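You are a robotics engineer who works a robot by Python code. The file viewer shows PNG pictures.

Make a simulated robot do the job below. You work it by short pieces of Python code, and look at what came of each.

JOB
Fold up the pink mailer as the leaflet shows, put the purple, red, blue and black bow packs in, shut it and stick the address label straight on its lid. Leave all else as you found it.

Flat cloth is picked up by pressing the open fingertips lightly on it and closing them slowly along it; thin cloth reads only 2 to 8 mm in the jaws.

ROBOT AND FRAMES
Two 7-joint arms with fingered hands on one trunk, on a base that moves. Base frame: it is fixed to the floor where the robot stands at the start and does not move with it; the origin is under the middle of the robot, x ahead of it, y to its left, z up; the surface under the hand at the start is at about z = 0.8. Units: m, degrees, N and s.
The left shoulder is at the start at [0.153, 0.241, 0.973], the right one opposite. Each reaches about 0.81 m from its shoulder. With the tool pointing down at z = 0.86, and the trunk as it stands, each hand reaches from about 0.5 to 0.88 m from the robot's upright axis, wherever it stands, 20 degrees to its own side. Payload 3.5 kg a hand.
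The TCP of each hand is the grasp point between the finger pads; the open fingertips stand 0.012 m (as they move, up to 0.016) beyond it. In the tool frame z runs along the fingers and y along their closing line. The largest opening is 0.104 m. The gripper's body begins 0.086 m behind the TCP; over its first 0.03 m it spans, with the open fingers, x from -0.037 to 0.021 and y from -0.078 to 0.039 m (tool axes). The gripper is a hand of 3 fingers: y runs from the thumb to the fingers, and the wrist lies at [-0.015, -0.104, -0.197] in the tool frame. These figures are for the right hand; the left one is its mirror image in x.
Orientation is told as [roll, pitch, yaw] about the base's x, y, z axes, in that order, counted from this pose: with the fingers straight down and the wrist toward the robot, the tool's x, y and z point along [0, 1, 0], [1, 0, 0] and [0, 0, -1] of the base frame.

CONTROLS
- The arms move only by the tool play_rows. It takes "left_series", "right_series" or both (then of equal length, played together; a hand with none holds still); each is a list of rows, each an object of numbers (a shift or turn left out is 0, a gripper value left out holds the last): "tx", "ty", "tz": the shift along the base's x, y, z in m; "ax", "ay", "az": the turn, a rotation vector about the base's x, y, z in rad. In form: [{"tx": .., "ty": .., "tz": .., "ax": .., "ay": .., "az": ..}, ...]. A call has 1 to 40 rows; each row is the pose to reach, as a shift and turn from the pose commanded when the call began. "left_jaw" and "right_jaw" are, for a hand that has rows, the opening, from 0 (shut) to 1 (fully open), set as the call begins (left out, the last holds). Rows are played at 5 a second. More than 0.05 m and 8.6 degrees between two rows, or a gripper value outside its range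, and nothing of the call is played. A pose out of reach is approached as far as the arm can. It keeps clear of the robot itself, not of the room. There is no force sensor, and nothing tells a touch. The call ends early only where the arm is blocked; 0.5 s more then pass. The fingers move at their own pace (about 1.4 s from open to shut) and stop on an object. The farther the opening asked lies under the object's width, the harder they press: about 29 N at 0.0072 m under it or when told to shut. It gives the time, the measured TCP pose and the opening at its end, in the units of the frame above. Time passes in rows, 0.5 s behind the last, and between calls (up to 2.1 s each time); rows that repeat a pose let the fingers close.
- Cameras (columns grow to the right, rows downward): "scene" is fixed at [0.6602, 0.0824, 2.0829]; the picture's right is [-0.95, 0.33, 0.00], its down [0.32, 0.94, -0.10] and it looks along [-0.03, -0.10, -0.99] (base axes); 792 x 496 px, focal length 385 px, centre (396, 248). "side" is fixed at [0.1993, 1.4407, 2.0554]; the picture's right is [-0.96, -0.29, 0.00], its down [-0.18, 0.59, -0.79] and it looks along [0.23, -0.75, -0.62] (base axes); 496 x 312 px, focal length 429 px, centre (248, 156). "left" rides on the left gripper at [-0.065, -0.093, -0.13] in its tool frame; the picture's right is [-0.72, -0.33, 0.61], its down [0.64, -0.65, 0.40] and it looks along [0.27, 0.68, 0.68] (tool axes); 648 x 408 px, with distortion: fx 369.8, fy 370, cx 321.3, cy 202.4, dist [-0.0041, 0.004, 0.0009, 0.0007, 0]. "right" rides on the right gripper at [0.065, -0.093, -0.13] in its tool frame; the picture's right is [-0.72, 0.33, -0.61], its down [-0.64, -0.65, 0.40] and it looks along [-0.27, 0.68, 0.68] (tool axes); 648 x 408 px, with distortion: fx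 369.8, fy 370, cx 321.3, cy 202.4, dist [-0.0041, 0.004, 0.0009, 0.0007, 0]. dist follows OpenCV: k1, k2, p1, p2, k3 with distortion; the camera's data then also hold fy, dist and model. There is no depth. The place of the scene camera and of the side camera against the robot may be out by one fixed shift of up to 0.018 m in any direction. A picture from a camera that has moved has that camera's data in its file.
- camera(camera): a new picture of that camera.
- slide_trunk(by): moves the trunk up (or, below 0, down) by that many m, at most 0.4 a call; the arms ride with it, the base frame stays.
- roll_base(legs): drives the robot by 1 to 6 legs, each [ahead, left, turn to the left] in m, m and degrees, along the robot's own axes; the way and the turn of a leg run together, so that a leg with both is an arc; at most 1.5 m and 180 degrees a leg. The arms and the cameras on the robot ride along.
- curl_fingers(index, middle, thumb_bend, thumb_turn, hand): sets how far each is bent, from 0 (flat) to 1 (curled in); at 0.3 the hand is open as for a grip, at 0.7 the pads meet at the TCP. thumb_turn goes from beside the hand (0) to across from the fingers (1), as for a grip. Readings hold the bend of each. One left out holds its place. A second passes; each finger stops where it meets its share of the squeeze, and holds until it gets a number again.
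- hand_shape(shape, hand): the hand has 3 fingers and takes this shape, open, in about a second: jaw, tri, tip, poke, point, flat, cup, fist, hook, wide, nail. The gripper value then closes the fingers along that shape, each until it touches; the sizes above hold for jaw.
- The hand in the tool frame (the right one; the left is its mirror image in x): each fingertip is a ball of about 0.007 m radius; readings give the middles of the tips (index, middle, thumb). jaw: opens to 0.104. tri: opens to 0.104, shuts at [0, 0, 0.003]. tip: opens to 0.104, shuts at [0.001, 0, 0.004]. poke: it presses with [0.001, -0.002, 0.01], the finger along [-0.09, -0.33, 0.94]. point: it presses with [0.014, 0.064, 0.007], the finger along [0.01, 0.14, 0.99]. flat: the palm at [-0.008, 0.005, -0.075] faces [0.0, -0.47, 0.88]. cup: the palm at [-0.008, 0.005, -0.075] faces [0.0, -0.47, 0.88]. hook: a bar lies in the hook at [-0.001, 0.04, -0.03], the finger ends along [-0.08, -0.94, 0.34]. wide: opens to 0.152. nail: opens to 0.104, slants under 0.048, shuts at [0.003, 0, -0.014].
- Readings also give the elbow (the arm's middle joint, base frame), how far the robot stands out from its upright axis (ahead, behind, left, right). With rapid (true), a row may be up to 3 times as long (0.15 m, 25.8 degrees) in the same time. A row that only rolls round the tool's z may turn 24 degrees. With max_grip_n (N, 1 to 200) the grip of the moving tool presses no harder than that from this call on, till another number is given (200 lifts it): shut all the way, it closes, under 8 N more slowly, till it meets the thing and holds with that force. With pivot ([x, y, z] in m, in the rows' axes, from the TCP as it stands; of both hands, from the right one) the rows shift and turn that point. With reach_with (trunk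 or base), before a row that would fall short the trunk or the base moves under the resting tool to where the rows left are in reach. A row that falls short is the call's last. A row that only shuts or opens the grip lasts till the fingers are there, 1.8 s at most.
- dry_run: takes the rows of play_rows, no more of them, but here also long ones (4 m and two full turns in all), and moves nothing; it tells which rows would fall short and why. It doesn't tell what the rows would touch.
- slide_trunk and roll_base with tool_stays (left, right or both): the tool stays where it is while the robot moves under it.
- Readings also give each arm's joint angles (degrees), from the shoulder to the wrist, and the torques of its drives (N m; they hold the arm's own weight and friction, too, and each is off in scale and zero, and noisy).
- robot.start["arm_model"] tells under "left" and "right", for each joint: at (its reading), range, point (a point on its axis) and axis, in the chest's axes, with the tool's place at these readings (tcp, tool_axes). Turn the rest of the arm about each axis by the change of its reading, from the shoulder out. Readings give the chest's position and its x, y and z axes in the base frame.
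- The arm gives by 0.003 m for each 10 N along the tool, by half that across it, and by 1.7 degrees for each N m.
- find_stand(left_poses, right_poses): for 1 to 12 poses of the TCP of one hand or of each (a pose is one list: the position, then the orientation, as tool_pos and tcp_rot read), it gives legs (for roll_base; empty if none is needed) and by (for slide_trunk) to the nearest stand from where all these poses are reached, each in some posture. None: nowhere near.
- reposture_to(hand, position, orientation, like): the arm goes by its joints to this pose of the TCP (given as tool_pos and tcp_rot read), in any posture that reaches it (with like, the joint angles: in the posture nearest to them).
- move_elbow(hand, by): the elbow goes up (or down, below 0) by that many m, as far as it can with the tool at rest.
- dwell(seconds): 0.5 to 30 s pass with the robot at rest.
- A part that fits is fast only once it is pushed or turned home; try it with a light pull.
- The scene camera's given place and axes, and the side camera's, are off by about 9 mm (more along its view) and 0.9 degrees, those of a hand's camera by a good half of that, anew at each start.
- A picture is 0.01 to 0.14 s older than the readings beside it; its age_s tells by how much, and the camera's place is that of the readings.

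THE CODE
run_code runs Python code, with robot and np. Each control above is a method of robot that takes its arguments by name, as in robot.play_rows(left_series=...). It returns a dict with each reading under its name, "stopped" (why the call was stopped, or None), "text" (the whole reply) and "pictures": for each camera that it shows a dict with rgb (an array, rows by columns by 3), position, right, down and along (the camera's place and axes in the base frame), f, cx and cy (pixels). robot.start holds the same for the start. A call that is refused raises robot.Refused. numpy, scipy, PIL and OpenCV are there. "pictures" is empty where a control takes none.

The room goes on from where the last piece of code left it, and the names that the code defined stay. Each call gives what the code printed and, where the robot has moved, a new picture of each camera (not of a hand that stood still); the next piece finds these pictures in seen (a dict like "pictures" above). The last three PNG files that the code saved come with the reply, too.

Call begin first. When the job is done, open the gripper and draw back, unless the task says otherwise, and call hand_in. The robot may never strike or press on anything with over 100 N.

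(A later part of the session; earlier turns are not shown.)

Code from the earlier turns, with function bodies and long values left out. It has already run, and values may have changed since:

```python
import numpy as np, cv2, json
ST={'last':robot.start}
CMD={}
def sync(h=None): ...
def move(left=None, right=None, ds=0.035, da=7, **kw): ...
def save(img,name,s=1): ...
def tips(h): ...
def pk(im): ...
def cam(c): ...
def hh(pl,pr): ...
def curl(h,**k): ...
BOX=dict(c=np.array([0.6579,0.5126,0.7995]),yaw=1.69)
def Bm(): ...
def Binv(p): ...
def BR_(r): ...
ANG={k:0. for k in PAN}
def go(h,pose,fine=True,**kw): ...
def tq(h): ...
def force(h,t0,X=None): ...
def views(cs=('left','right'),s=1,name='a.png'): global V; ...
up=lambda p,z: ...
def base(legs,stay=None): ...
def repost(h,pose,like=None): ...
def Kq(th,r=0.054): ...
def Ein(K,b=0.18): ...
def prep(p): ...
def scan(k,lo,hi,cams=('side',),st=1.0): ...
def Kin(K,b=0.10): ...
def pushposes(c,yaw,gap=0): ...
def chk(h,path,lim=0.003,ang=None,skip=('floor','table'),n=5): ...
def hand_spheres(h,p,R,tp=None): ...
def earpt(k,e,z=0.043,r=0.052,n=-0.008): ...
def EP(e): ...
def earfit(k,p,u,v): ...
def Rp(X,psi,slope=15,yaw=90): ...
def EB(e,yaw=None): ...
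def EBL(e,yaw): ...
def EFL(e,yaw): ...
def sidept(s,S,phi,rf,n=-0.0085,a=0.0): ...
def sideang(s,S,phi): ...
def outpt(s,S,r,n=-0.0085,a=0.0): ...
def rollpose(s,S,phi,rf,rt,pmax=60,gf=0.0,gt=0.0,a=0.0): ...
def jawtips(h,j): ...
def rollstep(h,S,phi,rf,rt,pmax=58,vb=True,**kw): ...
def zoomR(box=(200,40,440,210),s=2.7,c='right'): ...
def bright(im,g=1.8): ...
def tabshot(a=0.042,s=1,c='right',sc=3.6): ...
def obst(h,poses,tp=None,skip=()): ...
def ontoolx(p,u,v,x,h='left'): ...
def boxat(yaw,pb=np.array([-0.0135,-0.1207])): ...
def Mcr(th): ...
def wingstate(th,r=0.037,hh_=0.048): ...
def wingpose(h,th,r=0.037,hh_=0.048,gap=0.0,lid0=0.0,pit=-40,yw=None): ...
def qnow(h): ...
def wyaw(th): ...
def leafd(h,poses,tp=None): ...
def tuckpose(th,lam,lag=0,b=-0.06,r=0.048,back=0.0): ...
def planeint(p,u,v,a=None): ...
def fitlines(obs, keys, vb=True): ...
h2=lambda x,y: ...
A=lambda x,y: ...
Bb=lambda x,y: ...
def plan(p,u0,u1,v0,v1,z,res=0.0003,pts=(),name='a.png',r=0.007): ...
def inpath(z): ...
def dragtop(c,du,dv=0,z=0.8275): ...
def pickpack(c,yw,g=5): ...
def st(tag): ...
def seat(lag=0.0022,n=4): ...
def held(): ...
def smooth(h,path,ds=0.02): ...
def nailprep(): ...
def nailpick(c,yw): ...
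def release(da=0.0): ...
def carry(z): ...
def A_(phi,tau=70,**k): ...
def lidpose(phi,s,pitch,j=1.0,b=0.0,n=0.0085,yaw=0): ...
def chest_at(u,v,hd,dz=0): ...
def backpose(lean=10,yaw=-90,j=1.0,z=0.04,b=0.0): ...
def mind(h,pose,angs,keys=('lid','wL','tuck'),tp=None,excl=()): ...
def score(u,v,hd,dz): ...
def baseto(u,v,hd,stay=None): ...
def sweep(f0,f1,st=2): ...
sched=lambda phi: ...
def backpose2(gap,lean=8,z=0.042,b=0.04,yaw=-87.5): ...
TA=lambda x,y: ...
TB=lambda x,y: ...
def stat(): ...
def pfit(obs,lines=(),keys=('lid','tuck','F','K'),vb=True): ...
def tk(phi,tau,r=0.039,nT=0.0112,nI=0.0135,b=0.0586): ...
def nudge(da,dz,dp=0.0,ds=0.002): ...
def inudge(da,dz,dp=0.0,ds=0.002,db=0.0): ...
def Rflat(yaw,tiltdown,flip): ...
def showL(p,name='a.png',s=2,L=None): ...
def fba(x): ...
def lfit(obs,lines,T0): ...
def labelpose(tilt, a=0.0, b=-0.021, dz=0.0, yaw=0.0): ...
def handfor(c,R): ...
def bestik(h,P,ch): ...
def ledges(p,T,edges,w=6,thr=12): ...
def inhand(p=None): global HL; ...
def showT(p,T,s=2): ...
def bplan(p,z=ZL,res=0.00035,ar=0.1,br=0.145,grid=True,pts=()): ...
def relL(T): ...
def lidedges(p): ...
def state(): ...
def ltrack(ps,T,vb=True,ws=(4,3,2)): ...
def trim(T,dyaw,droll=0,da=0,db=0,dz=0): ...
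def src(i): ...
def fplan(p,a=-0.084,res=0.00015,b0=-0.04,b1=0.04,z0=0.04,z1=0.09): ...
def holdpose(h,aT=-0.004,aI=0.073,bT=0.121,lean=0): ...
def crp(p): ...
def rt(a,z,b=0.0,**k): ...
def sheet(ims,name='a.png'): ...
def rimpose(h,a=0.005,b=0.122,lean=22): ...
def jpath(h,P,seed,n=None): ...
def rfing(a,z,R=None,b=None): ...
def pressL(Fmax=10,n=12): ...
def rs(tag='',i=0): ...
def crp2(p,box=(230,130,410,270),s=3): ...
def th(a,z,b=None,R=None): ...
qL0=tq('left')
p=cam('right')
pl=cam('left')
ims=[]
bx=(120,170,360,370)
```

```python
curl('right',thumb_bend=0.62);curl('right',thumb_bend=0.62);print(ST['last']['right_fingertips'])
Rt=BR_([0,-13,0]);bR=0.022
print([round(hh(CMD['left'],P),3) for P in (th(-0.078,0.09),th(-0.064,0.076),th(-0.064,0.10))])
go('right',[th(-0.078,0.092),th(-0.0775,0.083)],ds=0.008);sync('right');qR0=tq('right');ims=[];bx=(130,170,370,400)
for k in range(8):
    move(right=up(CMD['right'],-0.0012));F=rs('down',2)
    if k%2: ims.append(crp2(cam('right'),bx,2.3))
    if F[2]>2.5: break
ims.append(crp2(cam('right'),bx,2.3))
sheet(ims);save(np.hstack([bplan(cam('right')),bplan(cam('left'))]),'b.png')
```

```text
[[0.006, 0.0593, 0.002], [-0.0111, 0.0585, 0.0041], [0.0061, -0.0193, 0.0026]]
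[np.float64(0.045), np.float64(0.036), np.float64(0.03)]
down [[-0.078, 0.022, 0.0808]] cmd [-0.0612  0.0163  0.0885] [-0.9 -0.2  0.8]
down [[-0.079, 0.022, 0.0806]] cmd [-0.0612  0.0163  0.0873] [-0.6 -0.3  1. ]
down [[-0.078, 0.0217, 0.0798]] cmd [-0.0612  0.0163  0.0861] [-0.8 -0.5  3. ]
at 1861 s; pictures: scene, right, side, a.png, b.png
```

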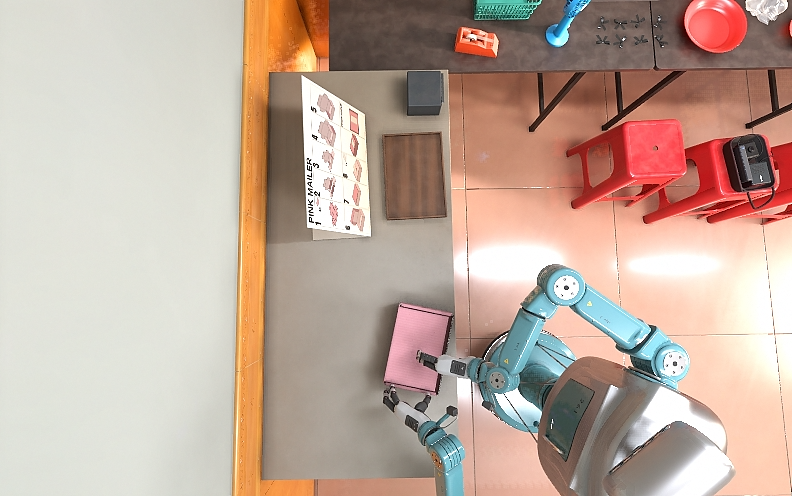

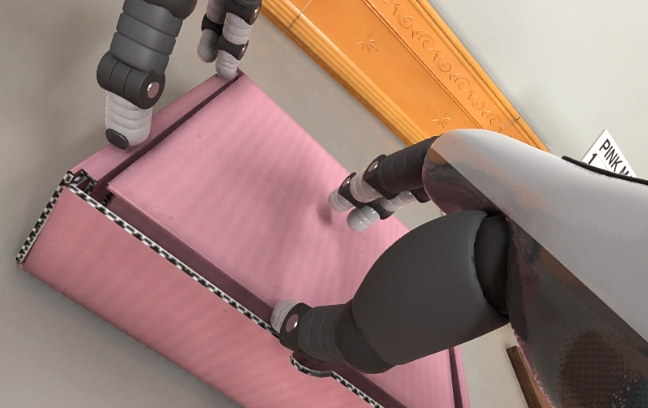

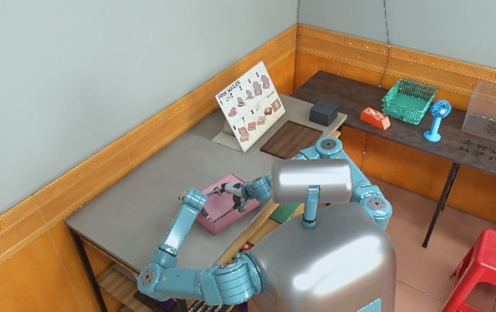

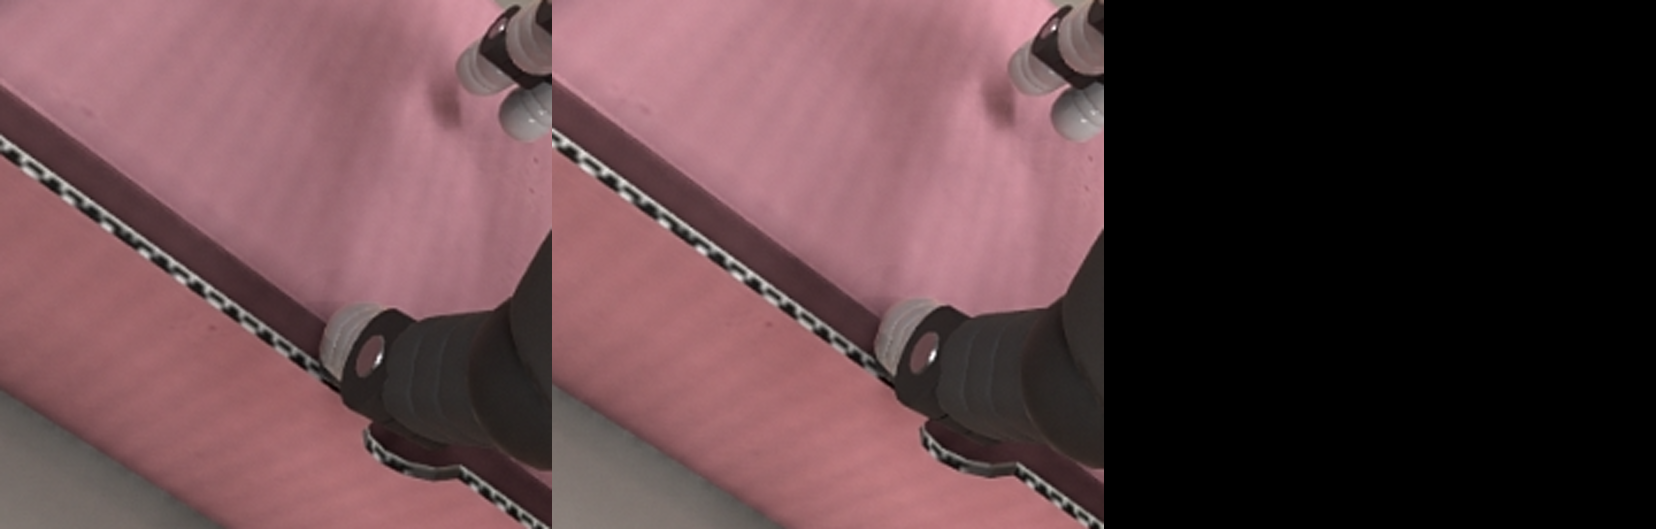

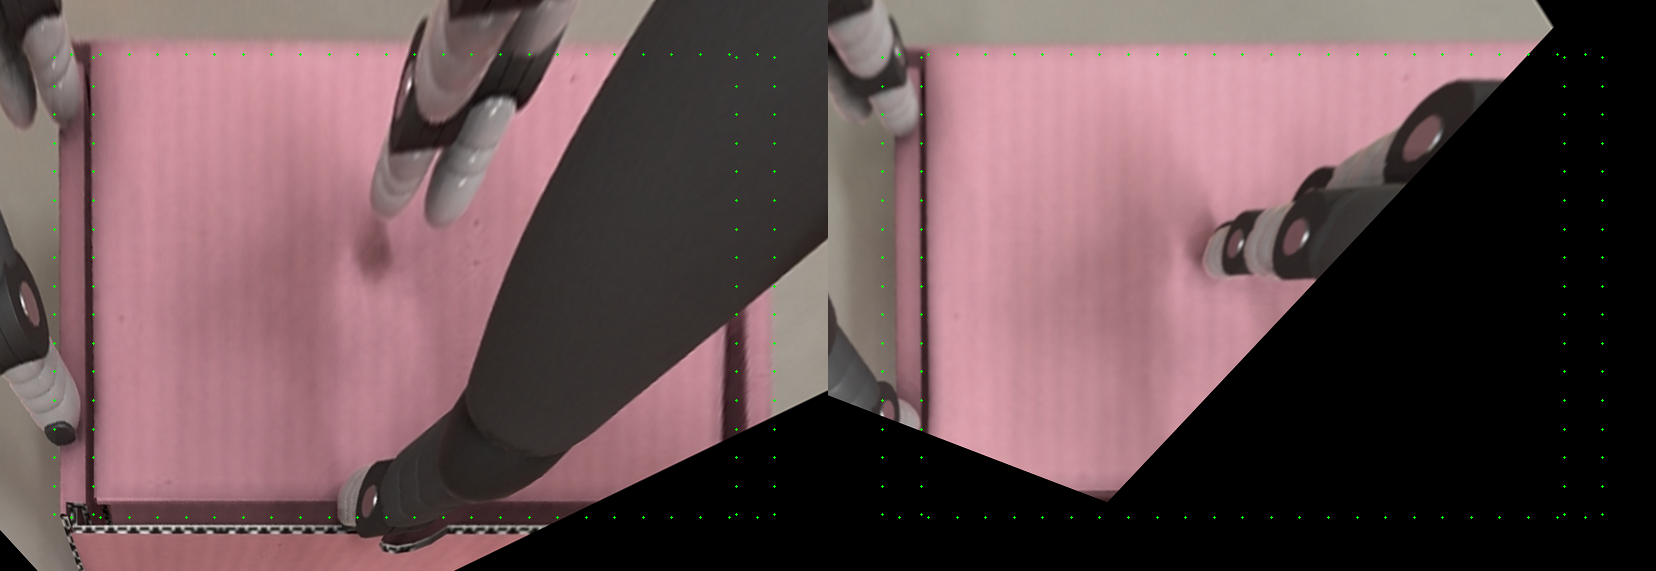

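```python
ims=[]
for k in range(4):
    move(right=(CMD['right'][0]+Bm()@[0.001,0,-0.001],None));F=rs('in',2)
    if k%2: ims.append(crp2(cam('right'),bx,2.3))
    if F[2]>4.5: break
for k in range(8):
    move(right=(CMD['right'][0]+Bm()@[0.0015,0,0],None));F=rs('back',2)
    if k%2: ims.append(crp2(cam('right'),bx,2.3))
    if F[0]<-6.5: break
ims.append(crp2(cam('right'),bx,2.3))
sheet(ims);save(np.hstack([bplan(cam('right')),bplan(cam('scene'))]),'b.png')
```

```text
in [[-0.0749, 0.0221, 0.0794]] cmd [-0.0602  0.0163  0.0851] [-0.8 -0.4  2. ]
in [[-0.0747, 0.0224, 0.0792]] cmd [-0.0592  0.0163  0.0841] [-1.7 -0.9  2.8]
in [[-0.075, 0.0207, 0.0777]] cmd [-0.0582  0.0163  0.0831] [-1.5 -0.6  1.6]
in [[-0.0731, 0.0201, 0.0759]] cmd [-0.0572  0.0163  0.0821] [-1.2 -0.5  2.1]
back [[-0.073, 0.0216, 0.0747]] cmd [-0.0557  0.0163  0.0821] [-2.3 -0.1  2.4]
back [[-0.0727, 0.0213, 0.0754]] cmd [-0.0542  0.0163  0.0821] [-2.7  0.   2.5]
back [[-0.0708, 0.0226, 0.0745]] cmd [-0.0527  0.0163  0.0821] [-3.8 -0.7  4. ]
back [[-0.0714, 0.022, 0.0744]] cmd [-0.0512  0.0163  0.0821] [-3.9 -0.3  3.2]
back [[-0.071, 0.0206, 0.0759]] cmd [-0.0497  0.0163  0.0821] [-5.1 -0.4  4.8]
back [[-0.0703, 0.0209, 0.0749]] cmd [-0.0482  0.0163  0.0821] [-5.5 -0.6  5. ]
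back [[-0.0696, 0.0209, 0.0744]] cmd [-0.0467  0.0163  0.0821] [-5.4 -0.   4.3]
back [[-0.0685, 0.0212, 0.0745]] cmd [-0.0452  0.0163  0.0821] [-5.9 -0.4  4.3]
at 1872 s; pictures: scene, right, side, a.png, b.png
```

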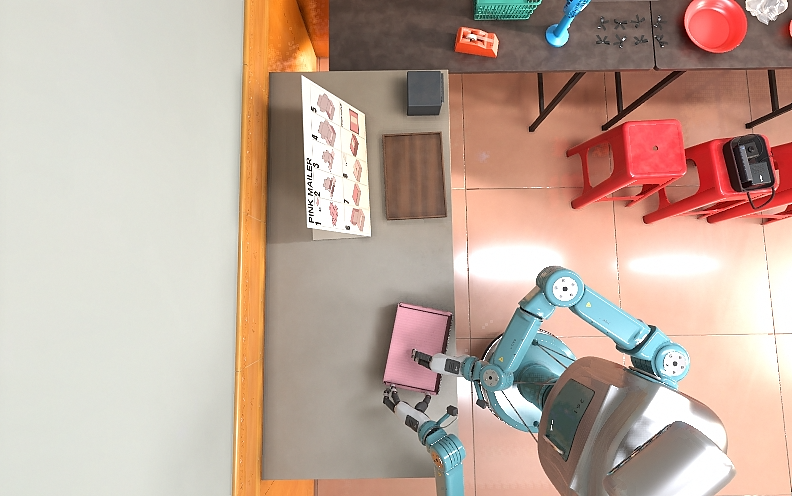

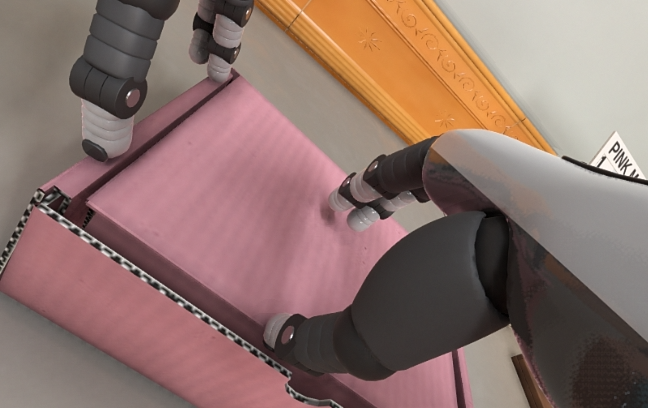

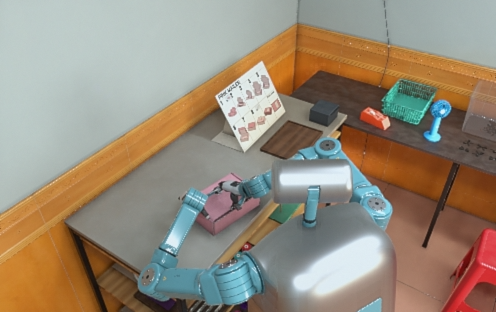

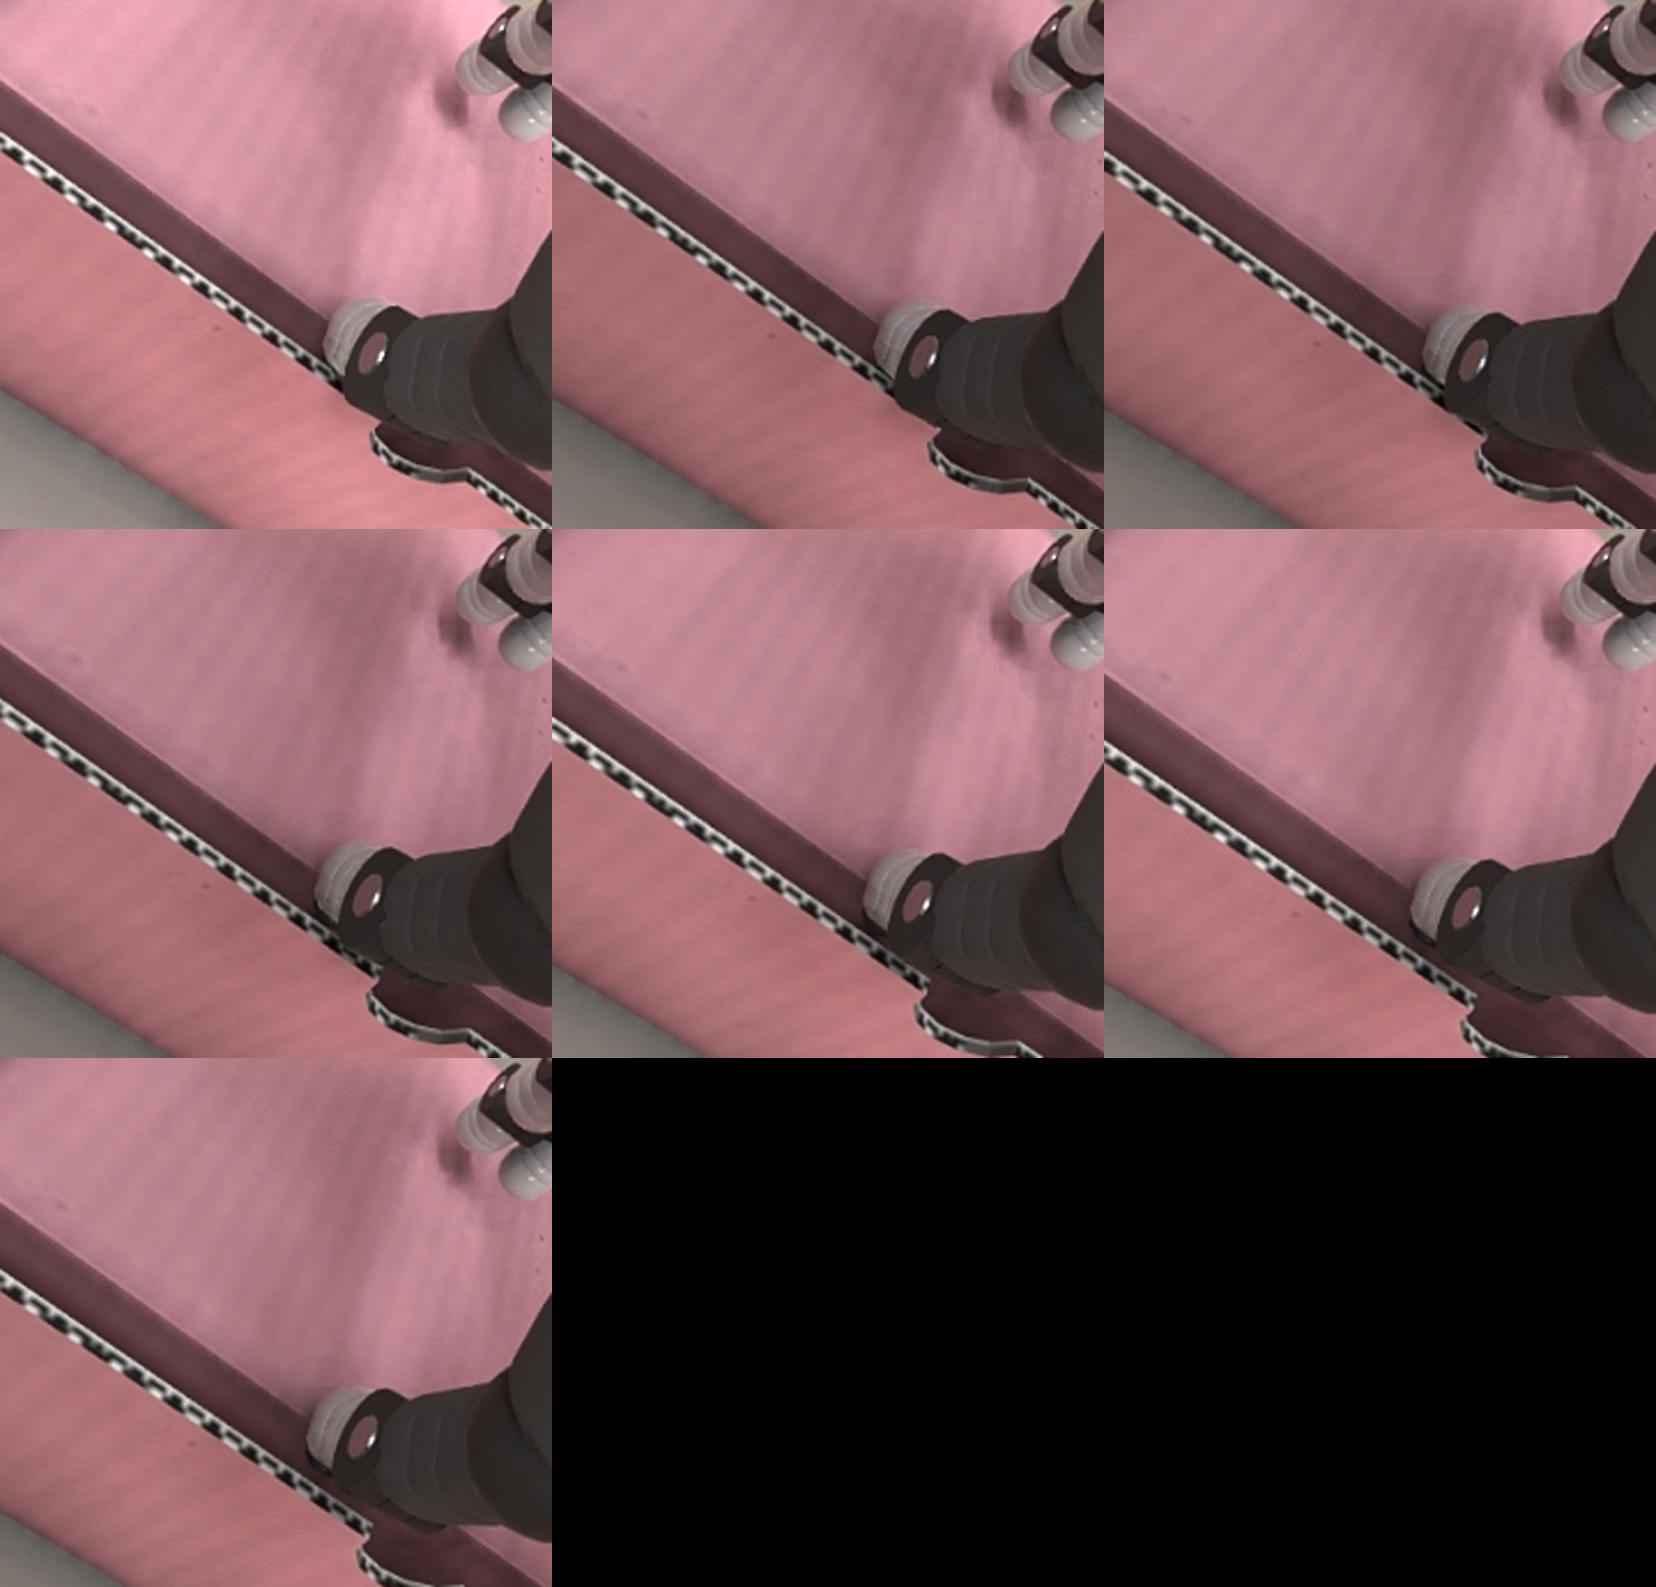

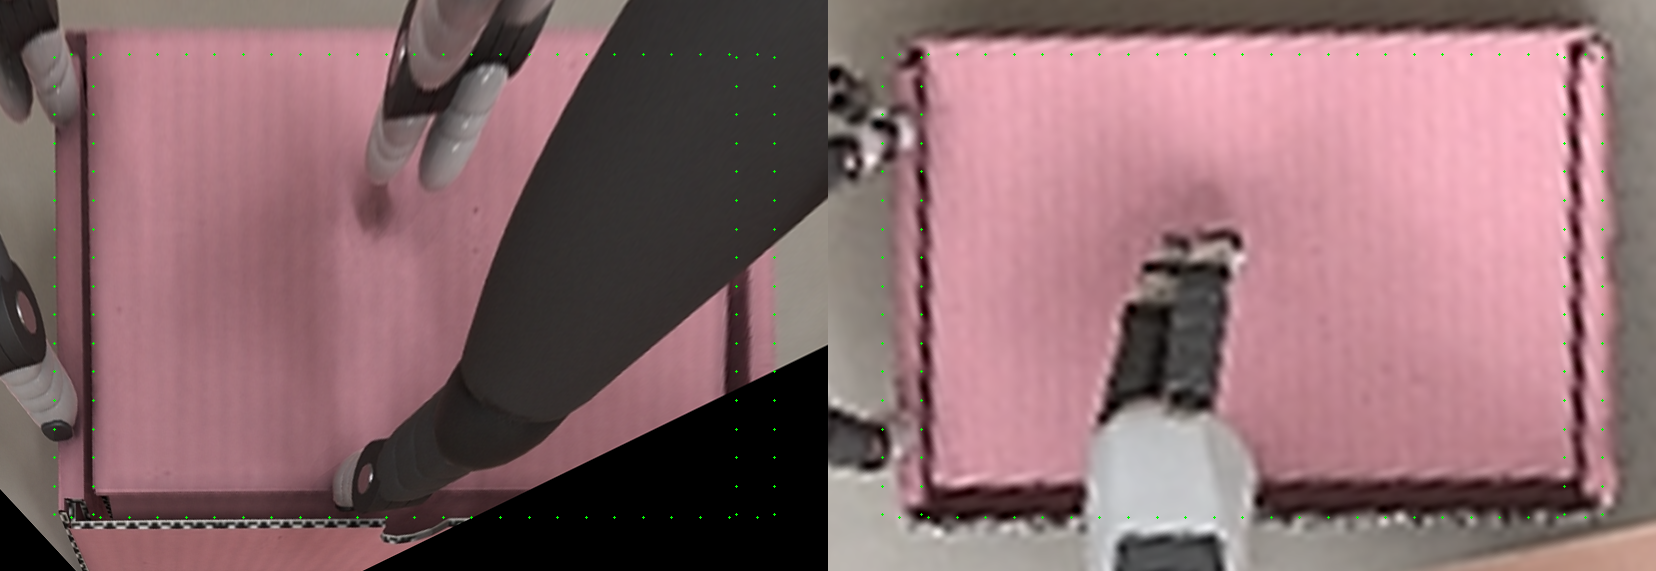

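```python
ims=[]
for k in range(6):
    move(right=(CMD['right'][0]+Bm()@[0.0006,0,0.0017],None));F=rs('up',2);ims.append(crp2(cam('right'),(60,170,340,400),2))
sheet(ims);save(np.hstack([bplan(cam('right')),bplan(cam('scene'))]),'b.png')
```

```text
up [[-0.0689, 0.0208, 0.0757]] cmd [-0.0446  0.0163  0.0838] [-5.4 -0.4  2.4]
up [[-0.0673, 0.0206, 0.0753]] cmd [-0.044   0.0163  0.0855] [-4.3  0.2  1.6]
up [[-0.0679, 0.0213, 0.0773]] cmd [-0.0434  0.0163  0.0872] [-3.1 -0.1 -0.2]
up [[-0.0654, 0.02, 0.0787]] cmd [-0.0428  0.0163  0.0889] [-3.  -1.  -0.3]
up [[-0.065, 0.0201, 0.0797]] cmd [-0.0422  0.0163  0.0906] [-3.1 -0.8 -0.7]
up [[-0.0639, 0.0198, 0.083]] cmd [-0.0416  0.0163  0.0923] [-3.  -0.9 -0.4]
at 1880 s; pictures: scene, right, side, a.png, b.png
```

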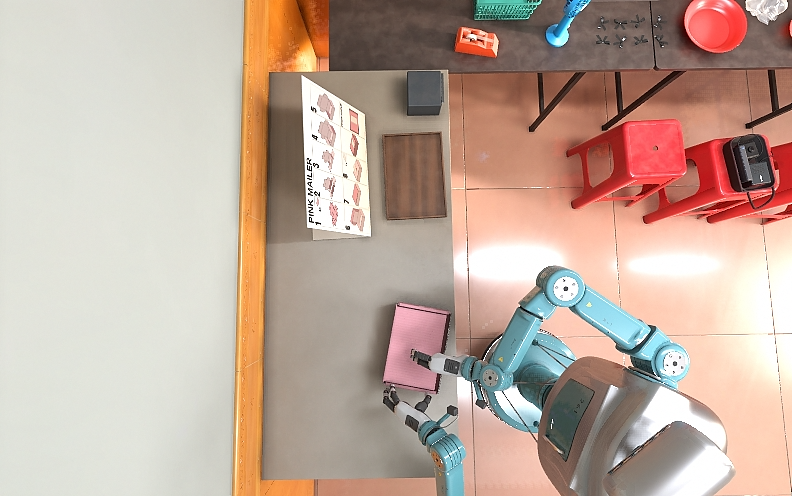

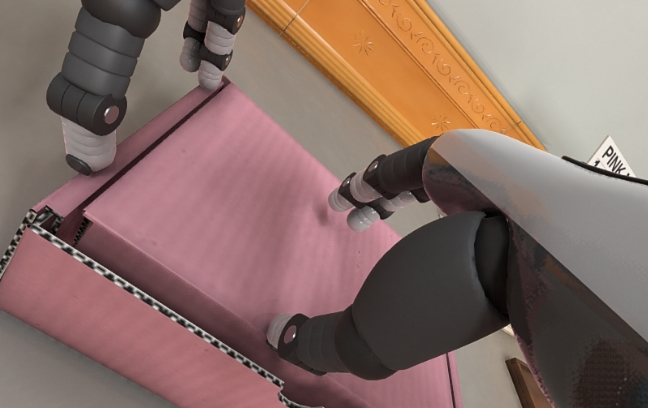

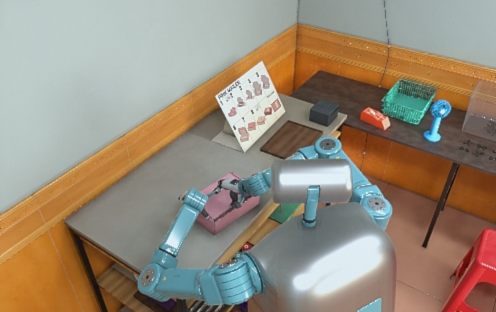

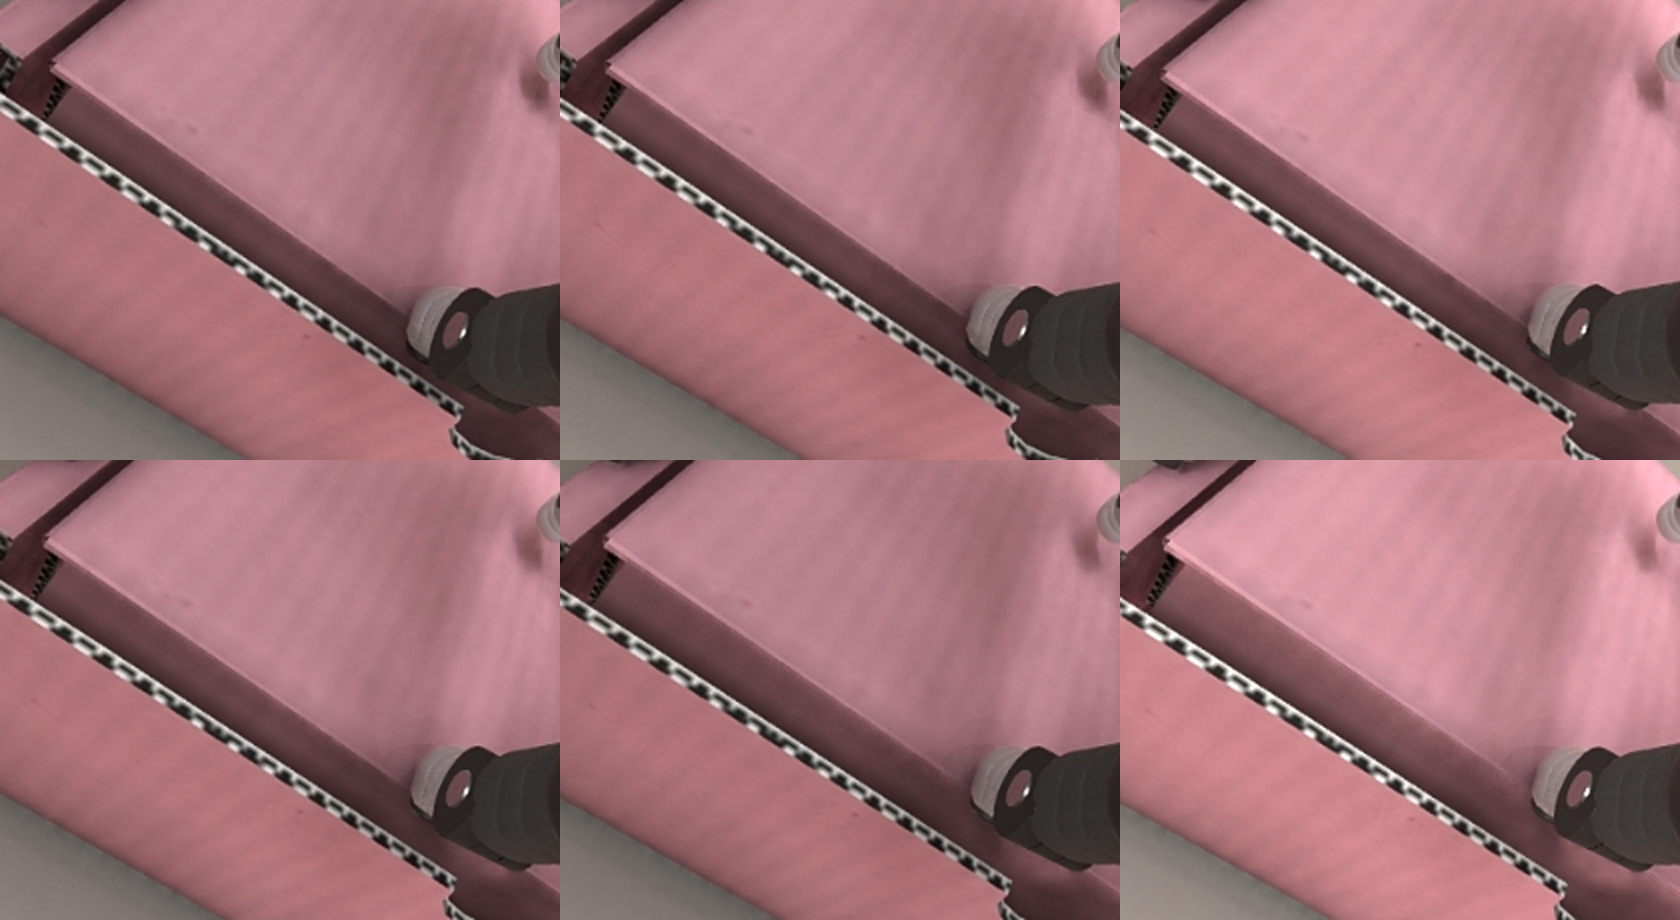

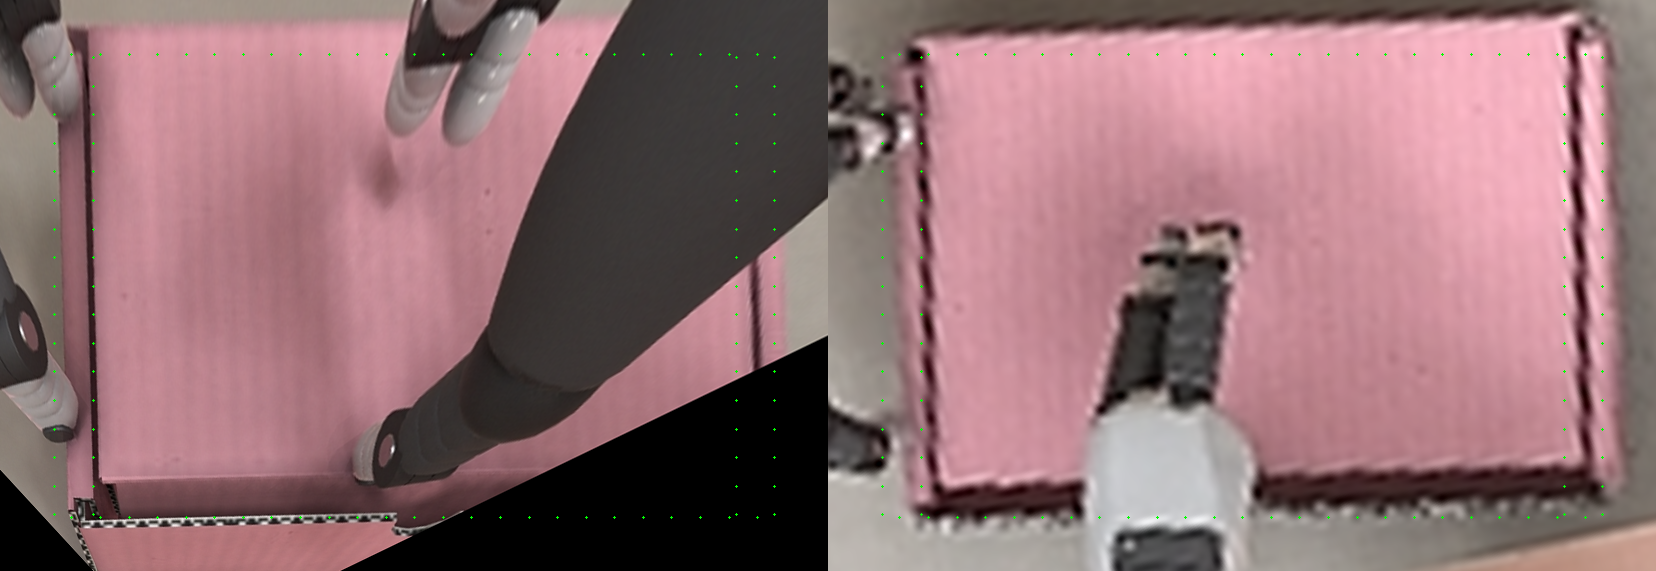

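```python
ims=[]
for k in range(6):
    move(right=(CMD['right'][0]+Bm()@[0.0003,0,0.0025],None));F=rs('up',2);ims.append(crp2(cam('right'),(40,150,340,408),1.8))
sheet(ims);save(np.hstack([bplan(cam('right')),bplan(cam('scene'))]),'b.png');print(hh(CMD['left'],CMD['right']),[Binv(t).round(4) for t in tips('left')])
```

```text
up [[-0.0634, 0.0192, 0.086]] cmd [-0.0413  0.0163  0.0948] [-2.9 -1.1  0.2]
up [[-0.0635, 0.0201, 0.0886]] cmd [-0.041   0.0163  0.0973] [-2.9 -0.9  0.1]
up [[-0.0637, 0.0195, 0.0907]] cmd [-0.0407  0.0163  0.0998] [-3.  -0.7 -0.1]
up [[-0.0637, 0.0186, 0.0924]] cmd [-0.0404  0.0163  0.1023] [-2.6 -0.3 -1. ]
up [[-0.0628, 0.0195, 0.0939]] cmd [-0.0401  0.0163  0.1048] [-2.6 -1.4 -0.9]
up [[-0.0643, 0.0211, 0.0977]] cmd [-0.0398  0.0163  0.1073] [-4.  -1.5  0.8]
0.024622477042057316 [array([0.0555, 0.1215, 0.0798]), array([0.0654, 0.1377, 0.0754]), array([-0.0472,  0.1237,  0.081 ])]
at 1888 s; pictures: scene, right, side, a.png, b.png
```

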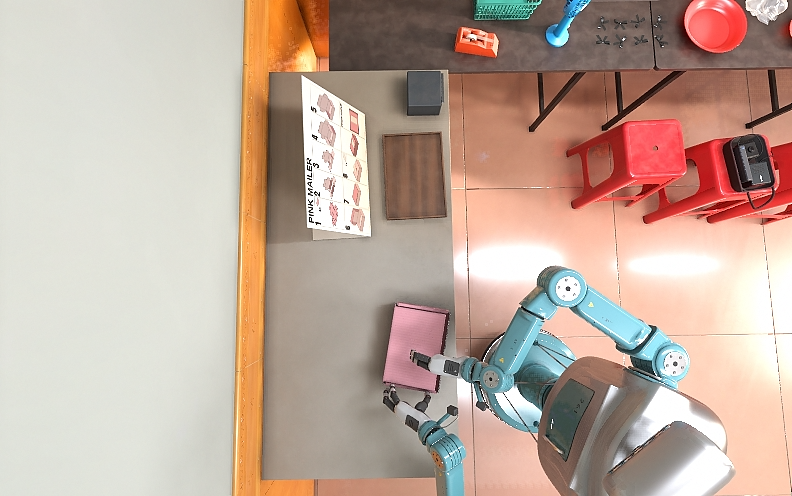

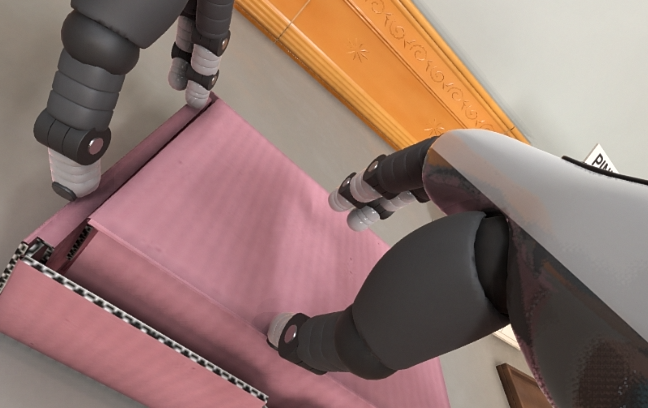

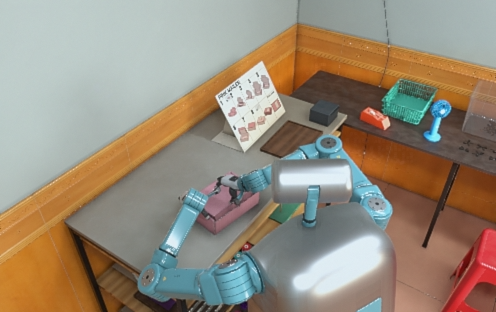

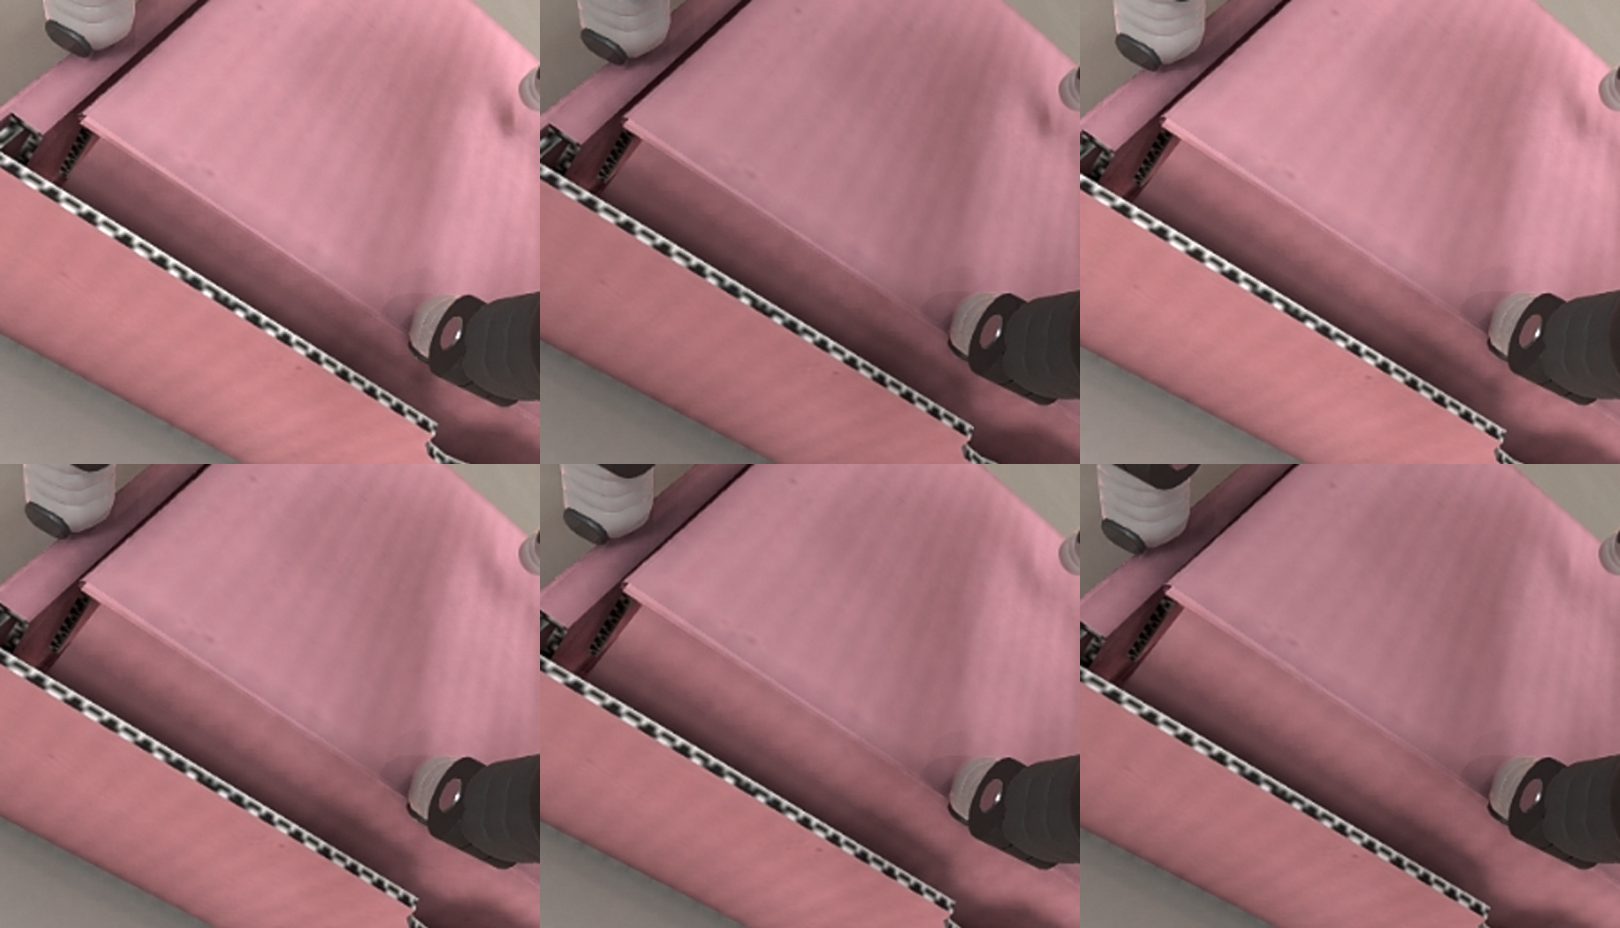

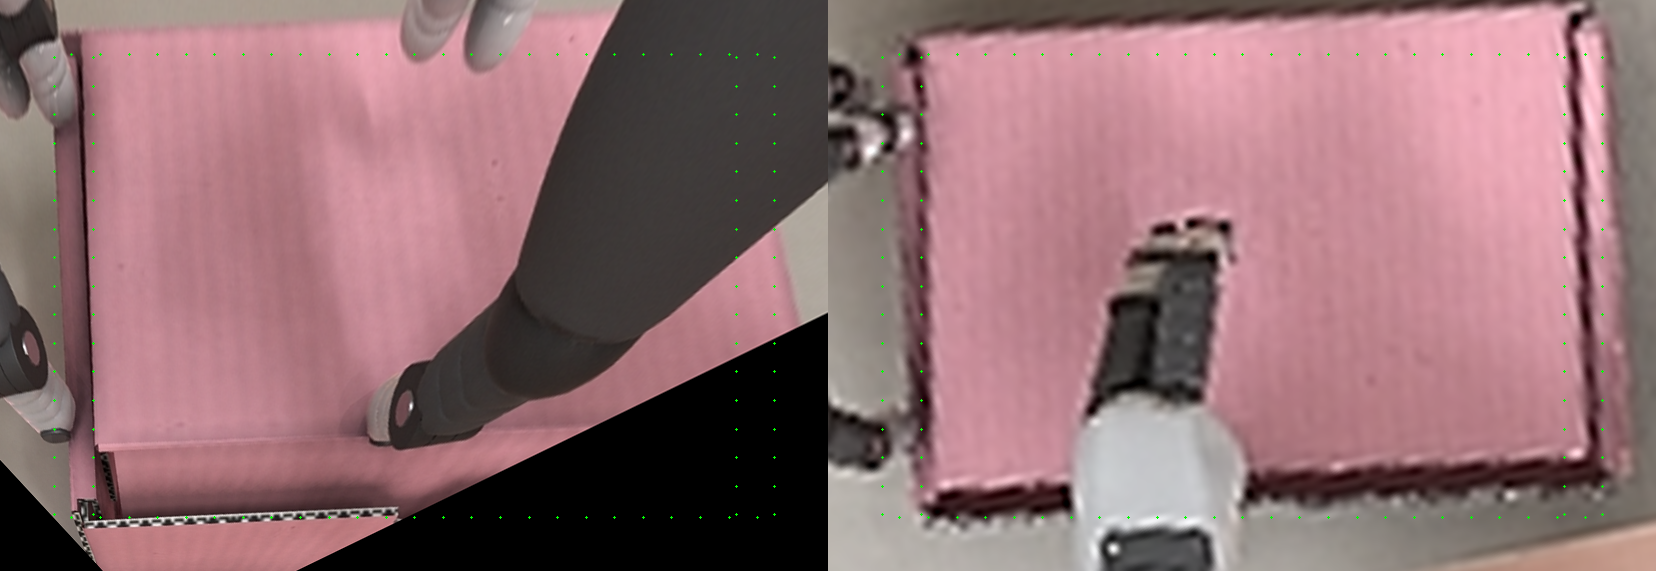

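```python
BOX['c']=BOX['c']+Bm()@[0.006,-0.0005,0];BOX['yaw']+=3.0;ANG.update(K=85.5,lid=180-85.5-7,tuck=82)
move(right=(CMD['right'][0]+Bm()@[-0.018,0,0],None),ds=0.004);sync('right');rs('off',2)
views();save(cam('right')['rgb'],'b.png',2)
```

```text
off [[-0.079, 0.0233, 0.1005]] cmd [-0.0611  0.0179  0.1073] [ 0.   0.3 -0. ]
at 1893 s; pictures: scene, right, side, a.png, b.png
```

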